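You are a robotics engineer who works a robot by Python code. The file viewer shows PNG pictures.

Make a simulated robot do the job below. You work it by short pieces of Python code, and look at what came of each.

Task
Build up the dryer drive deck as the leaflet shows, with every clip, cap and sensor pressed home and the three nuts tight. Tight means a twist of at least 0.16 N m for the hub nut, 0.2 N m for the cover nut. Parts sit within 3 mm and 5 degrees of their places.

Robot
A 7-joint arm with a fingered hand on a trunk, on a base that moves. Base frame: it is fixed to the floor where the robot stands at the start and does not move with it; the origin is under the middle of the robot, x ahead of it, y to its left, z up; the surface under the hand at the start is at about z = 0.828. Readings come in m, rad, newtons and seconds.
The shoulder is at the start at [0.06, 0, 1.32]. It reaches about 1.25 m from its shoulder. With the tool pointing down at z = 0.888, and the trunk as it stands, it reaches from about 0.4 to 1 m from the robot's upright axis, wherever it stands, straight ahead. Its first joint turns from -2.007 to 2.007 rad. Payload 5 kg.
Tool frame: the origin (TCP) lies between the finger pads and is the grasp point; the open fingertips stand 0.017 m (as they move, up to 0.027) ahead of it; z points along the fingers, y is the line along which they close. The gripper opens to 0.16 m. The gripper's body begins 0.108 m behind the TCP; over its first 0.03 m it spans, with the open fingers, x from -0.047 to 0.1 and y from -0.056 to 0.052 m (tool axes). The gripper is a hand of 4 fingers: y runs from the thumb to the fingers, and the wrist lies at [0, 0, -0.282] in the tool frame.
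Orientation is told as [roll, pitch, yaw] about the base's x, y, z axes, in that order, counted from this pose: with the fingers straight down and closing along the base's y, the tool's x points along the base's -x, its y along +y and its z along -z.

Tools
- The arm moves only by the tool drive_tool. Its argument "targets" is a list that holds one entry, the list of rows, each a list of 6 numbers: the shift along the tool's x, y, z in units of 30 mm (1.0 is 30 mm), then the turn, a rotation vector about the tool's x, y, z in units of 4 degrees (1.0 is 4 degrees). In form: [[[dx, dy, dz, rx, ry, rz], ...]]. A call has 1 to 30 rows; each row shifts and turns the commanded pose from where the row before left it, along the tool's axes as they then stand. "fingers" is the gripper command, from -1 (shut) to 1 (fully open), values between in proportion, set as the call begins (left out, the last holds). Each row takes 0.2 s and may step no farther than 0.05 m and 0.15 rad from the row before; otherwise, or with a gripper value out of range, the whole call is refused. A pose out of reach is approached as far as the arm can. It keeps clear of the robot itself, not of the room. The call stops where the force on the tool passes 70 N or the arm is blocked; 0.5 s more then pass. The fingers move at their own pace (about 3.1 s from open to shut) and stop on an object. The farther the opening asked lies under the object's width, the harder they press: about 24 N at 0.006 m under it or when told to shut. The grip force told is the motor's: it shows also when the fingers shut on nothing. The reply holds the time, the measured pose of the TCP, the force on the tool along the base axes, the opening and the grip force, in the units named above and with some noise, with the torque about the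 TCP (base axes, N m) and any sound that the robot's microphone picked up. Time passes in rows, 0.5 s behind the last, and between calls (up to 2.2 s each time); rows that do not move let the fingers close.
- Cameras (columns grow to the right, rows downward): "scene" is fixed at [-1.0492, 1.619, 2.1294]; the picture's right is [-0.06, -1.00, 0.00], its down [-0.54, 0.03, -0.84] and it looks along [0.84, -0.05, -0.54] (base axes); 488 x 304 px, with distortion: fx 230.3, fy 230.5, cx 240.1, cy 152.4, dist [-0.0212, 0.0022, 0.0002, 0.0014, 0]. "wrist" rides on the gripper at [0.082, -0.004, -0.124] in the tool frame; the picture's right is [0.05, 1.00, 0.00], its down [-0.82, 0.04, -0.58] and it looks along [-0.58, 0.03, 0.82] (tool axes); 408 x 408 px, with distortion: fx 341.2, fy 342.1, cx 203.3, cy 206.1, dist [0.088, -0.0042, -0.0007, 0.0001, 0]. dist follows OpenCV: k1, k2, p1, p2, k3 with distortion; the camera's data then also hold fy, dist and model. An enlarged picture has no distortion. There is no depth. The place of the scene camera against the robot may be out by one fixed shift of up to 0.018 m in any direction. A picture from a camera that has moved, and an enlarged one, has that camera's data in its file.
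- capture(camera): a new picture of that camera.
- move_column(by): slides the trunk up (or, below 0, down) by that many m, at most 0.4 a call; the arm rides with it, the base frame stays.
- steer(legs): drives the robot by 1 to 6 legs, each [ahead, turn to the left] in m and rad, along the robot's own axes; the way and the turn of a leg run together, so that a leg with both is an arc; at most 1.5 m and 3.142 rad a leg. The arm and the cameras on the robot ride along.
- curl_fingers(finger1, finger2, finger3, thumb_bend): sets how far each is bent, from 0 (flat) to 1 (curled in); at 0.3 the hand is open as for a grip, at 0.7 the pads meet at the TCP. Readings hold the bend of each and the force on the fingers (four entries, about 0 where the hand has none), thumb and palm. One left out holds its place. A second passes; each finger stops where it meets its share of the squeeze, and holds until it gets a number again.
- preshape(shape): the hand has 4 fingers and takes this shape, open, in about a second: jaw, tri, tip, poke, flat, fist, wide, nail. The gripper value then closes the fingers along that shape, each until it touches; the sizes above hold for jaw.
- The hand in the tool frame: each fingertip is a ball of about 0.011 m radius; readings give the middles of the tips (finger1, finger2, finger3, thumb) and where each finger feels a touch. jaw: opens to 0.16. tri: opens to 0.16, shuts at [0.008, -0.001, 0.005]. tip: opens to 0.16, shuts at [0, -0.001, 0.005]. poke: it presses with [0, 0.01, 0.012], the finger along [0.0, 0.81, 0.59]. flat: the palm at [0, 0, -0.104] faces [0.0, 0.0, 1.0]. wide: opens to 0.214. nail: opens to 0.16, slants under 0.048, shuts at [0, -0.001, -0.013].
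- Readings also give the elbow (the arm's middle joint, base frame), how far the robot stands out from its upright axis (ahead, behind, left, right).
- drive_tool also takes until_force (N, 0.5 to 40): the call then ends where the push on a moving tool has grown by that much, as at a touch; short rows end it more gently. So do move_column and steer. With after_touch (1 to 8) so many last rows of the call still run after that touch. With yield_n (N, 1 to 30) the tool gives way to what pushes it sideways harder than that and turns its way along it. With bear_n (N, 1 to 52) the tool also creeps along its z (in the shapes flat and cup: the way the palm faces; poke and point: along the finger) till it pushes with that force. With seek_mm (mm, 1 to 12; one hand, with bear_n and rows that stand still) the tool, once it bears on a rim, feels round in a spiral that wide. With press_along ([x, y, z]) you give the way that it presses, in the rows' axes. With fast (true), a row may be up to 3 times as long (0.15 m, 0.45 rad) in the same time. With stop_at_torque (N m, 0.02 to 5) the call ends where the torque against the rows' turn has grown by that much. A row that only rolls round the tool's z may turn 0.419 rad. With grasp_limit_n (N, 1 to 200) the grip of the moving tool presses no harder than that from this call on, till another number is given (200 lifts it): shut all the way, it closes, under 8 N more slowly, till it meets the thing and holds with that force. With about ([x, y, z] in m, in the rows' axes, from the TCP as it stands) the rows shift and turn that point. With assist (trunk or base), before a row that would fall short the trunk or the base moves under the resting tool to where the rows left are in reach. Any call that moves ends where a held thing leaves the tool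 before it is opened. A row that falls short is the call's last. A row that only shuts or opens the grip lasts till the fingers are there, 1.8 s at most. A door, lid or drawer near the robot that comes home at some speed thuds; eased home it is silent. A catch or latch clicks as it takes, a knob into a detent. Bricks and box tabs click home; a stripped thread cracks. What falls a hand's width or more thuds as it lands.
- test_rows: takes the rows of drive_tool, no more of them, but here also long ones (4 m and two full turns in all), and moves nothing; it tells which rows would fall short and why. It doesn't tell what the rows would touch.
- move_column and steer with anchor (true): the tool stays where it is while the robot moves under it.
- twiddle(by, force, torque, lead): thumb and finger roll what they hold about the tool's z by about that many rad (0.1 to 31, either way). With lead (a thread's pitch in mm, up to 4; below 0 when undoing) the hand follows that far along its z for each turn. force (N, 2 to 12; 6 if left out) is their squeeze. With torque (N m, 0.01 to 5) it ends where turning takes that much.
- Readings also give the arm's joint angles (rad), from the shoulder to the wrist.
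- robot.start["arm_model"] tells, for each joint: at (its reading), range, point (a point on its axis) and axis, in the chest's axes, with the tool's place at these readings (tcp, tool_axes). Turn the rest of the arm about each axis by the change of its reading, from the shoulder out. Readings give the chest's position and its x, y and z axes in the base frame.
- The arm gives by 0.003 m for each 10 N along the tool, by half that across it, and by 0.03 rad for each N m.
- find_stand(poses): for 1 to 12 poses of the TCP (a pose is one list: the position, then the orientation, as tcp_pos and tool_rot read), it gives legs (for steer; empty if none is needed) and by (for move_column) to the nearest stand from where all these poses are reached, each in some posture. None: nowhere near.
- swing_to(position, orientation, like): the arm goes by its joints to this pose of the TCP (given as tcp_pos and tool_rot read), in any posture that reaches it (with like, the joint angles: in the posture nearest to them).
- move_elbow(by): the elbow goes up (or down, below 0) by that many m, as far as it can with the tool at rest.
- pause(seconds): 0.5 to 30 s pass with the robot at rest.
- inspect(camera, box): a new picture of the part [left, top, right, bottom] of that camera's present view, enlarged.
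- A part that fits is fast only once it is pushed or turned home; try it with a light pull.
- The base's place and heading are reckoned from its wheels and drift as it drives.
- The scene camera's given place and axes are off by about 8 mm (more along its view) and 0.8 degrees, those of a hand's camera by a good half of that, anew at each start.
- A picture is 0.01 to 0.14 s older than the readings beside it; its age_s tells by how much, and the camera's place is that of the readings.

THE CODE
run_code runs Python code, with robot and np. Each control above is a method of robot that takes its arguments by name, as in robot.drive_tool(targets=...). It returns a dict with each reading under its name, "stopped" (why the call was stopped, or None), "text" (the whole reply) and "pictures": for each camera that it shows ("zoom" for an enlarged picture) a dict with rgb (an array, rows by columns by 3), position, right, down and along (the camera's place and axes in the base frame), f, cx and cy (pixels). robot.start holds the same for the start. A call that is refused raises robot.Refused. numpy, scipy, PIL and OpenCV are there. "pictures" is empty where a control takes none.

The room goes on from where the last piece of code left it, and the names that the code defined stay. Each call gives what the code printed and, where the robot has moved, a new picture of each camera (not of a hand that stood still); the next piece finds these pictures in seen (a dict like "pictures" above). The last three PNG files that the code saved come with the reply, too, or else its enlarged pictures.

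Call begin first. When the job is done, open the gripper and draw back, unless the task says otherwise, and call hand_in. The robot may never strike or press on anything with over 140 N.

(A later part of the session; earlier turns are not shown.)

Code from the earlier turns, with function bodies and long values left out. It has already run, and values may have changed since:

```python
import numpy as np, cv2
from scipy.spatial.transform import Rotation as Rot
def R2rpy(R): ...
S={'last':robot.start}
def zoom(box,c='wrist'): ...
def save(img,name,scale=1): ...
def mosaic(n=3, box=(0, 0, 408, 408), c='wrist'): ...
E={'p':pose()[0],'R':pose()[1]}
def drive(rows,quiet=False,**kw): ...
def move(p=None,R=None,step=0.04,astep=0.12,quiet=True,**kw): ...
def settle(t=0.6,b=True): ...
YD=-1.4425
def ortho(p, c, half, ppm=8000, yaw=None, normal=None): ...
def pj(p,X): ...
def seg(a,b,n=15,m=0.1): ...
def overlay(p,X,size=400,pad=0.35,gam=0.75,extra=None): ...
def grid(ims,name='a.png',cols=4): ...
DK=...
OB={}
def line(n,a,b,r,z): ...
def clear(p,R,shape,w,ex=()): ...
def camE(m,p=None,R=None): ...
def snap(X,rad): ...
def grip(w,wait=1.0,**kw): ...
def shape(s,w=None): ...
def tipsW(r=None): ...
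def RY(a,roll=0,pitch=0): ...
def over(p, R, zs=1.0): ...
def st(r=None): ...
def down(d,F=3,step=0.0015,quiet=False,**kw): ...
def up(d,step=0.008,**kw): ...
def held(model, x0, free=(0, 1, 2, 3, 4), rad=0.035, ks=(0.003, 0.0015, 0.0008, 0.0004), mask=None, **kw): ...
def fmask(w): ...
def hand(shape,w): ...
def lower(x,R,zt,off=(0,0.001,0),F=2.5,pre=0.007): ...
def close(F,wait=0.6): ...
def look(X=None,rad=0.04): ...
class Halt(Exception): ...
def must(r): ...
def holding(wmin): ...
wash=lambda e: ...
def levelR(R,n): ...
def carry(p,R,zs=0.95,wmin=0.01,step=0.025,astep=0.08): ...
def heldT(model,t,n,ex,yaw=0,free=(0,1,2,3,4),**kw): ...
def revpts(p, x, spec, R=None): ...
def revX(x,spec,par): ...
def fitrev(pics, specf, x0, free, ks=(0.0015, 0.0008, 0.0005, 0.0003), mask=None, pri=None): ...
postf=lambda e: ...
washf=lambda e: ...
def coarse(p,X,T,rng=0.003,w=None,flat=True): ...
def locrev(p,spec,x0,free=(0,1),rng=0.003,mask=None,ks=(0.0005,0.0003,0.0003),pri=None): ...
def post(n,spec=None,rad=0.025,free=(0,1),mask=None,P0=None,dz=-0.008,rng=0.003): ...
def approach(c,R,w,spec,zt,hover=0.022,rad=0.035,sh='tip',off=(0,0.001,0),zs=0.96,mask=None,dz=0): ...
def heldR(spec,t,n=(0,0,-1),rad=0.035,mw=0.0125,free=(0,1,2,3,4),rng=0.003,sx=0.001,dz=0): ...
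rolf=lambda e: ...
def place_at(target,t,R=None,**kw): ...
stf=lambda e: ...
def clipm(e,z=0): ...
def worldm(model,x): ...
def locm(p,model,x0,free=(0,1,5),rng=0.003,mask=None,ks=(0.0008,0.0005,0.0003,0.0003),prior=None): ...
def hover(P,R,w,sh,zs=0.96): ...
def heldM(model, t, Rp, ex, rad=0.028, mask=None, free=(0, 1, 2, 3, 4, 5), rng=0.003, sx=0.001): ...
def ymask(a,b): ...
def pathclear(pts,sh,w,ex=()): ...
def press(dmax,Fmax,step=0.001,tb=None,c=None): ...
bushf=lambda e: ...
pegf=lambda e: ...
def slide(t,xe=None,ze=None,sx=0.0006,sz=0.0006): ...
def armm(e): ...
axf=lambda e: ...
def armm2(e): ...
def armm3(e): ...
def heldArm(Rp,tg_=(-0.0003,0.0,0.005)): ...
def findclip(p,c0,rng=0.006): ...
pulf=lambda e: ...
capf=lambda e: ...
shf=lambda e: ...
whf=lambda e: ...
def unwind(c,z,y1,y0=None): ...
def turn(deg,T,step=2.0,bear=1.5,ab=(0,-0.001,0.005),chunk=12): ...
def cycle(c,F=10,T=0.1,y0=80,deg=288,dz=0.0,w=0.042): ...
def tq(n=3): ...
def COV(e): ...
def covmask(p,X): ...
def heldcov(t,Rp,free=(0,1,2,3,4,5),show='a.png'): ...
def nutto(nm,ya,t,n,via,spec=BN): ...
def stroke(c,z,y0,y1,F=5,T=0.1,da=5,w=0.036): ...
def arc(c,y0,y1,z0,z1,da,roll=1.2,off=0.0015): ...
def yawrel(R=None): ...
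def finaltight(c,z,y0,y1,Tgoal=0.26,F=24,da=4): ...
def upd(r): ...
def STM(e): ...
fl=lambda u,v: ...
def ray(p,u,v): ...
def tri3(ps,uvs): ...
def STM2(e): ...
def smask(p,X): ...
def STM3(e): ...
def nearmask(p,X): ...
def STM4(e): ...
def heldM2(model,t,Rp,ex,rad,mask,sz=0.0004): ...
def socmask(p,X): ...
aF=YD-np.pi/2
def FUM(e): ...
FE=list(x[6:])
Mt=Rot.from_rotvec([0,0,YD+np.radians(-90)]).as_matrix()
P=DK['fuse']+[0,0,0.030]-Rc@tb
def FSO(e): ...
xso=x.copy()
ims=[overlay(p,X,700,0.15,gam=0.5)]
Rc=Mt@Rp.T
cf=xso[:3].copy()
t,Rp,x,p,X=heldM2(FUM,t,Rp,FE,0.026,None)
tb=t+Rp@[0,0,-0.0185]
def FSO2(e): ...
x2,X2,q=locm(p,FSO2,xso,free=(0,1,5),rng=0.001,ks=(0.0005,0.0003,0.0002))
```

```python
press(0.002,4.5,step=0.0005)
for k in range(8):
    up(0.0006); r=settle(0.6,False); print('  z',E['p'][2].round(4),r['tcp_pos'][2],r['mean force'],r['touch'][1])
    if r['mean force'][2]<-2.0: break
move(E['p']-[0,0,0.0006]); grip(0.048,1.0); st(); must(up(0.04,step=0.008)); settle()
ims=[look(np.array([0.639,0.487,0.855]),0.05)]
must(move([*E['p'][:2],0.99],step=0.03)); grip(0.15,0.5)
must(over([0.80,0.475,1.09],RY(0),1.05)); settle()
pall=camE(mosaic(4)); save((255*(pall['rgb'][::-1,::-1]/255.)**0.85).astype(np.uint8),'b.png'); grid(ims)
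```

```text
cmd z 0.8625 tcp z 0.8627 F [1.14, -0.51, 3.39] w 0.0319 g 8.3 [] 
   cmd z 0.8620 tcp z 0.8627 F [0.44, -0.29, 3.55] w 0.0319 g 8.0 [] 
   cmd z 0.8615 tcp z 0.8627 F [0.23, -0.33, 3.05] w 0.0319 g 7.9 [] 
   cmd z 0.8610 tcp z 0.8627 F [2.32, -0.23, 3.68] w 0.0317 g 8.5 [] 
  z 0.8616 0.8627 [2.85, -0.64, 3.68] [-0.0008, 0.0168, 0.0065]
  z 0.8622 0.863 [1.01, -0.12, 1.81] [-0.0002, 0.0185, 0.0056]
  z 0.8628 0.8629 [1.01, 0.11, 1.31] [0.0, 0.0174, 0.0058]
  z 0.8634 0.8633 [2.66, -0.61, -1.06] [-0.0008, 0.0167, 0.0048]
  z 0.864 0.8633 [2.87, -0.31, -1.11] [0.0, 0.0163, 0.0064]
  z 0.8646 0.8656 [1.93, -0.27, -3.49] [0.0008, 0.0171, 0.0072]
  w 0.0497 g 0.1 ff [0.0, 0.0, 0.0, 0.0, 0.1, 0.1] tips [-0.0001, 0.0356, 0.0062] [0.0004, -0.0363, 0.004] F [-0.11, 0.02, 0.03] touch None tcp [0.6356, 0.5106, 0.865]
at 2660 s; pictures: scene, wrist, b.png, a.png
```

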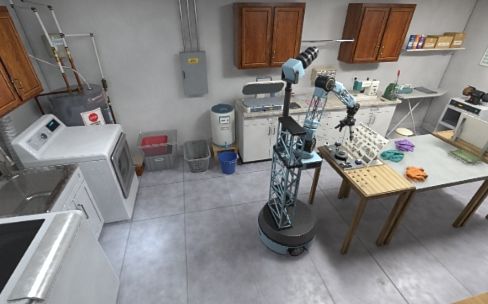

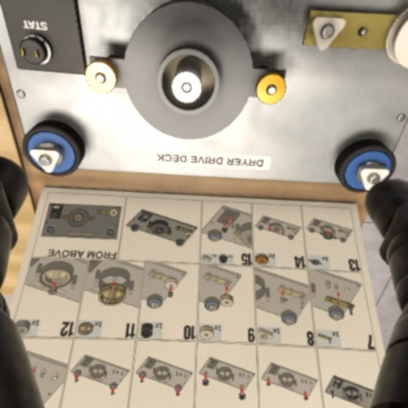

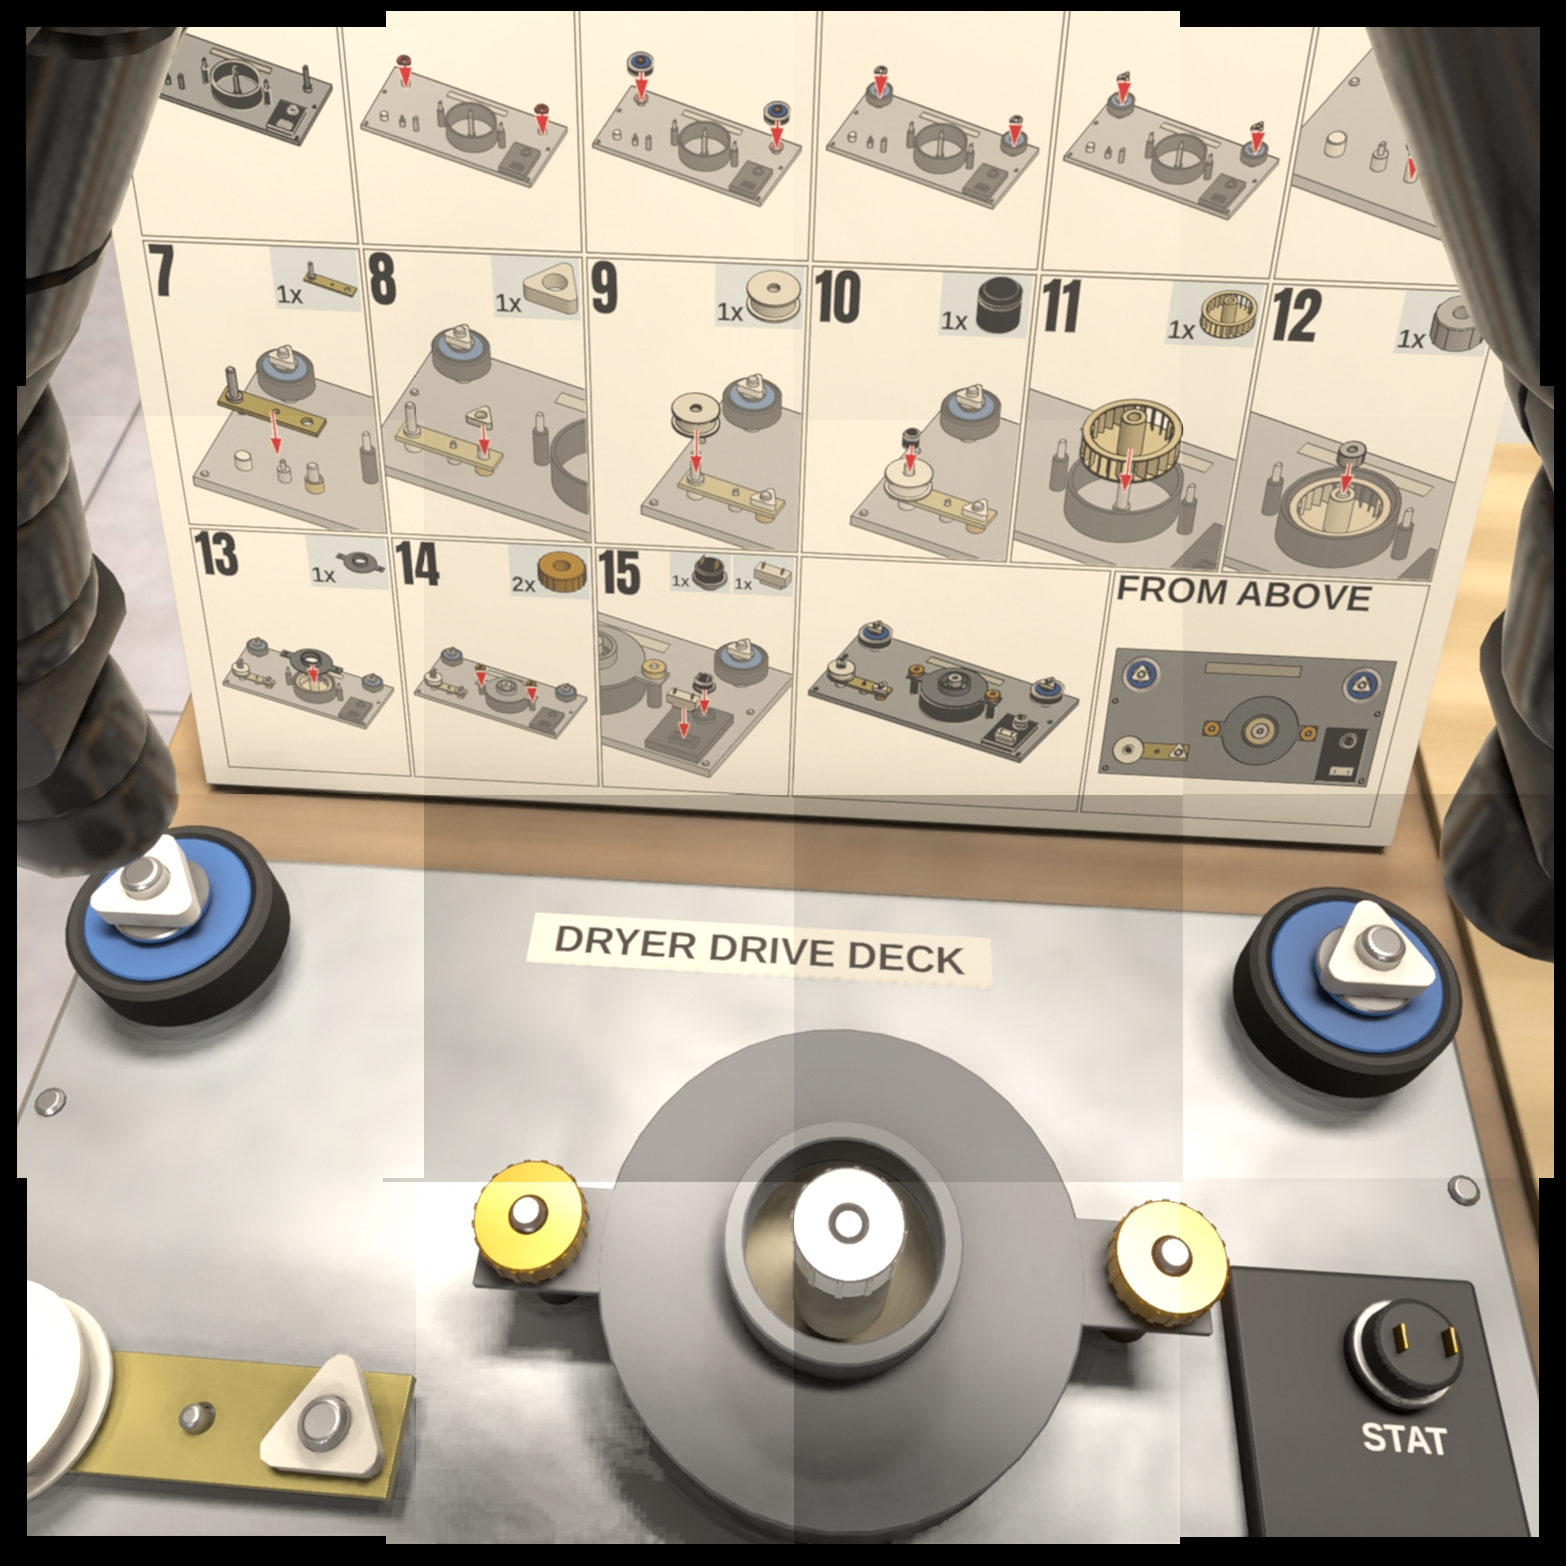

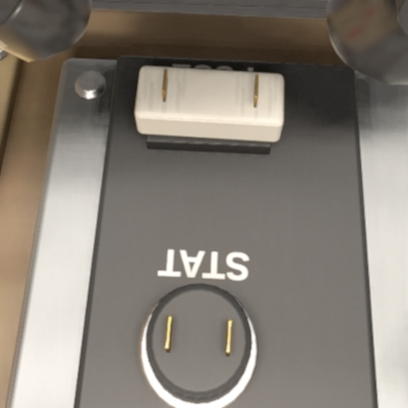

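```python
ims=[]
z=zoom([30,190,135,262]); leaf=(255*(z['rgb'][::-1,::-1]/255.)**1.2).astype(np.uint8); save(leaf,'c.png',2)
grip(0.10,0.5)
for nm,zt,ya in(('postR',0.885,-20),('postL',0.885,-20),('pivot',0.858,0),('axle',0.88,0)):
    c_=np.array([*DK[nm][:2],zt]); R=RY(ya); P=np.array([c_[0],c_[1],0.97])+R@[-0.02,0,0]
    cl_=clear(P,R,'tip',0.10); print(nm,cl_)
    if cl_[0]<15: print('skip'); continue
    must(over(P,R,1.0)); settle()
    p=snap(c_,0.04); ims.append(ortho(p,c_,0.035,6000))
grid(ims,'a.png')
must(over([0.44,0.40,1.10],RY(-10),1.05)); settle()
```

```text
postR (24.1, 'leaflet', 'f3')
postL (49.3, 'leaflet', 'f3')
pivot (62.5, 'Daxle', 'f1')
axle (79.9, 'Daxle', 'f2')
at 2689 s; pictures: scene, wrist, c.png, a.png
```

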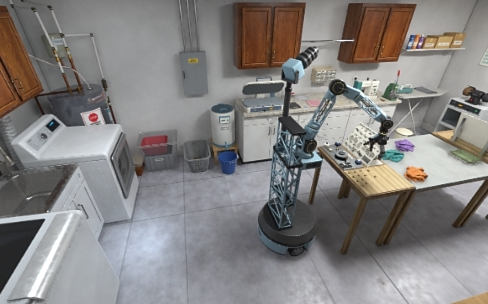

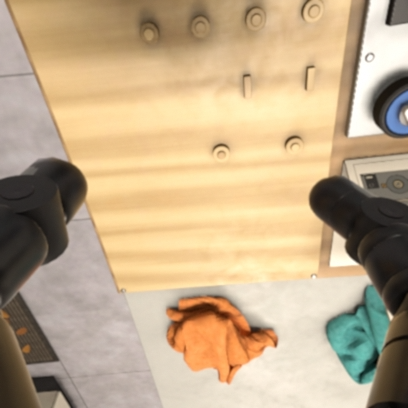

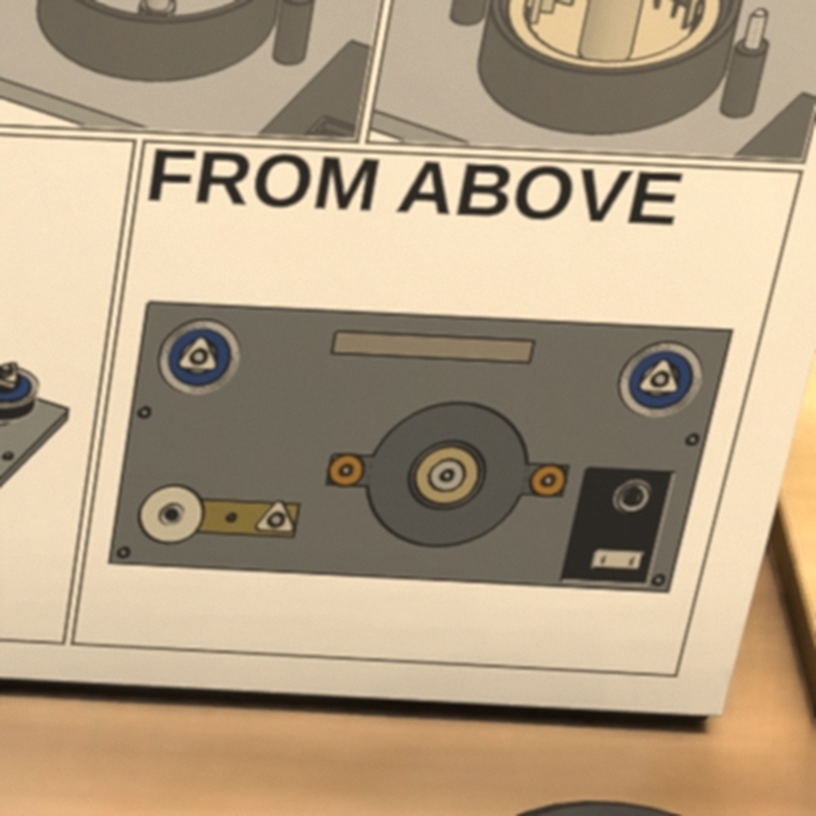

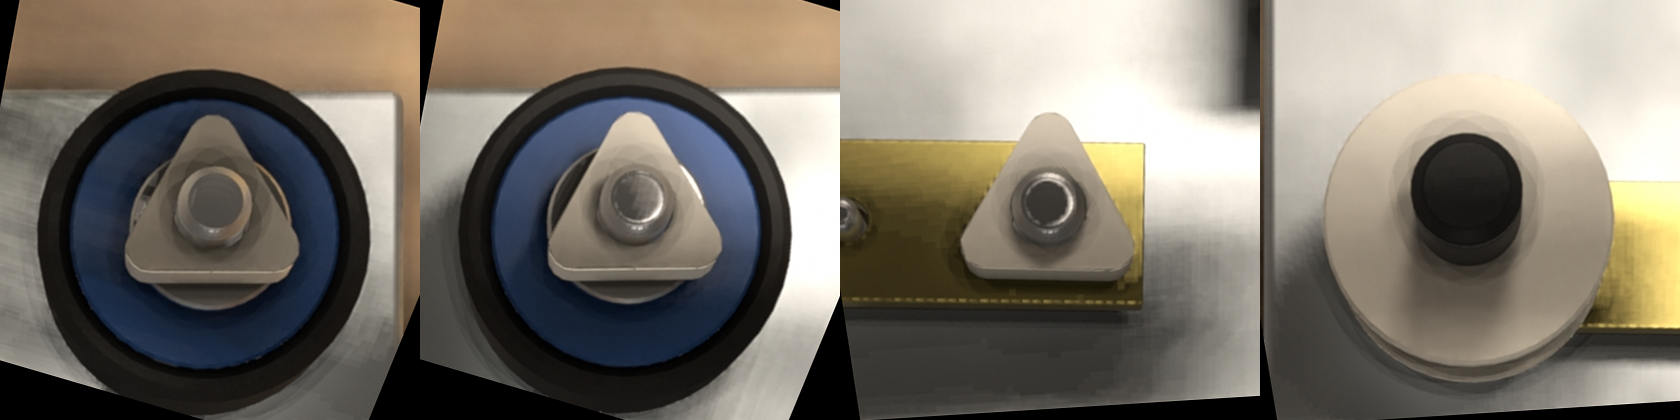

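```python
must(move([0.76,0.56,1.16],RY(0))); shape('jaw'); drive([[0]*6]*3,fingers=1,quiet=True); settle(1.5); st()
pall=camE(mosaic(3)); save((255*(pall['rgb'][::-1,::-1]/255.)**0.85).astype(np.uint8),'b.png')
print(S['last']['joint angles'],S['last']['elbow'])
```

```text
w 0.1596 g 0.1 ff [0.1, 0.0, 0.0, 0.0, 0.0, 0.0] tips [-0.0006, 0.0909, 0.0068] [0.0004, -0.093, 0.0032] F [-0.05, 0.03, 0.08] touch None tcp [0.761, 0.5619, 1.1596]
[-0.679, -0.077, -0.372, 2.187, -0.028, 1.023, -1.227] [0.5711, 0.9341, 1.6444]
at 2694 s; pictures: scene, wrist, b.png
```

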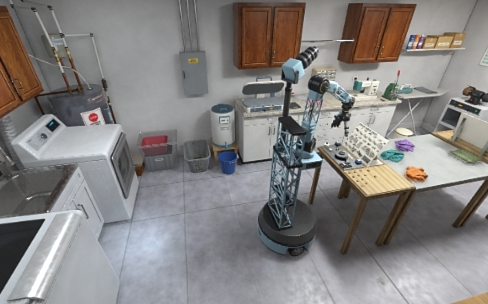

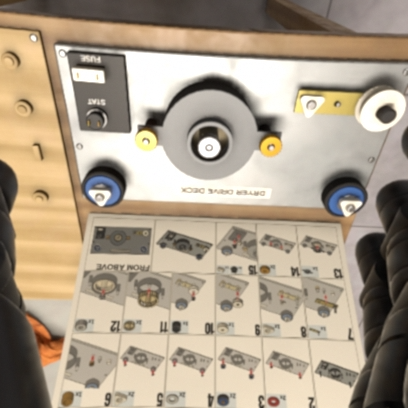

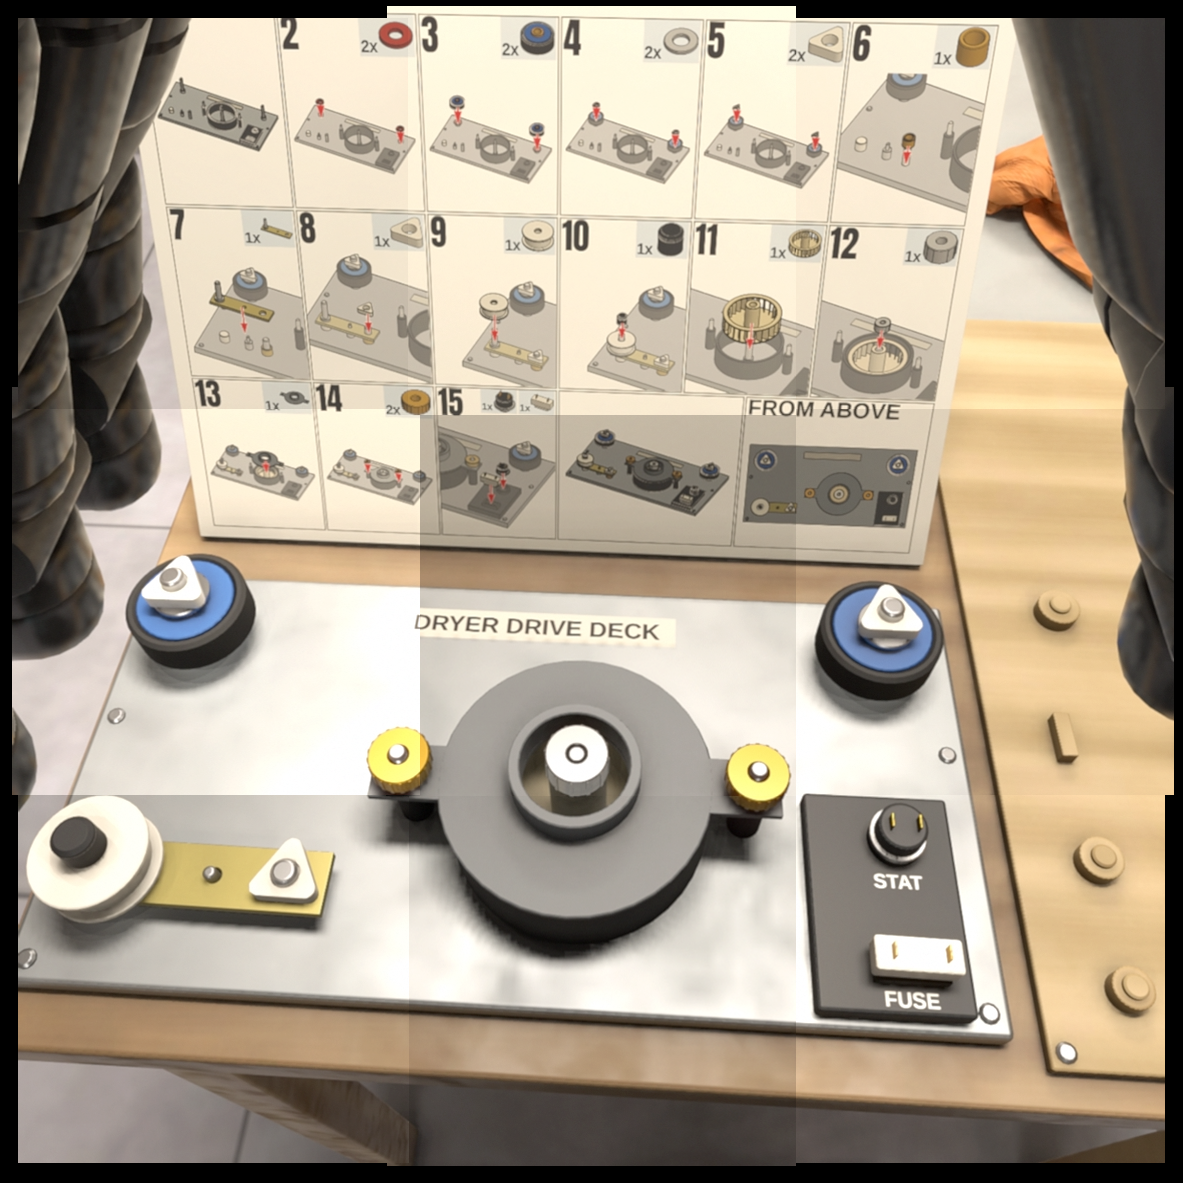

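Request:
hand_in()

```text
Handed in.
```

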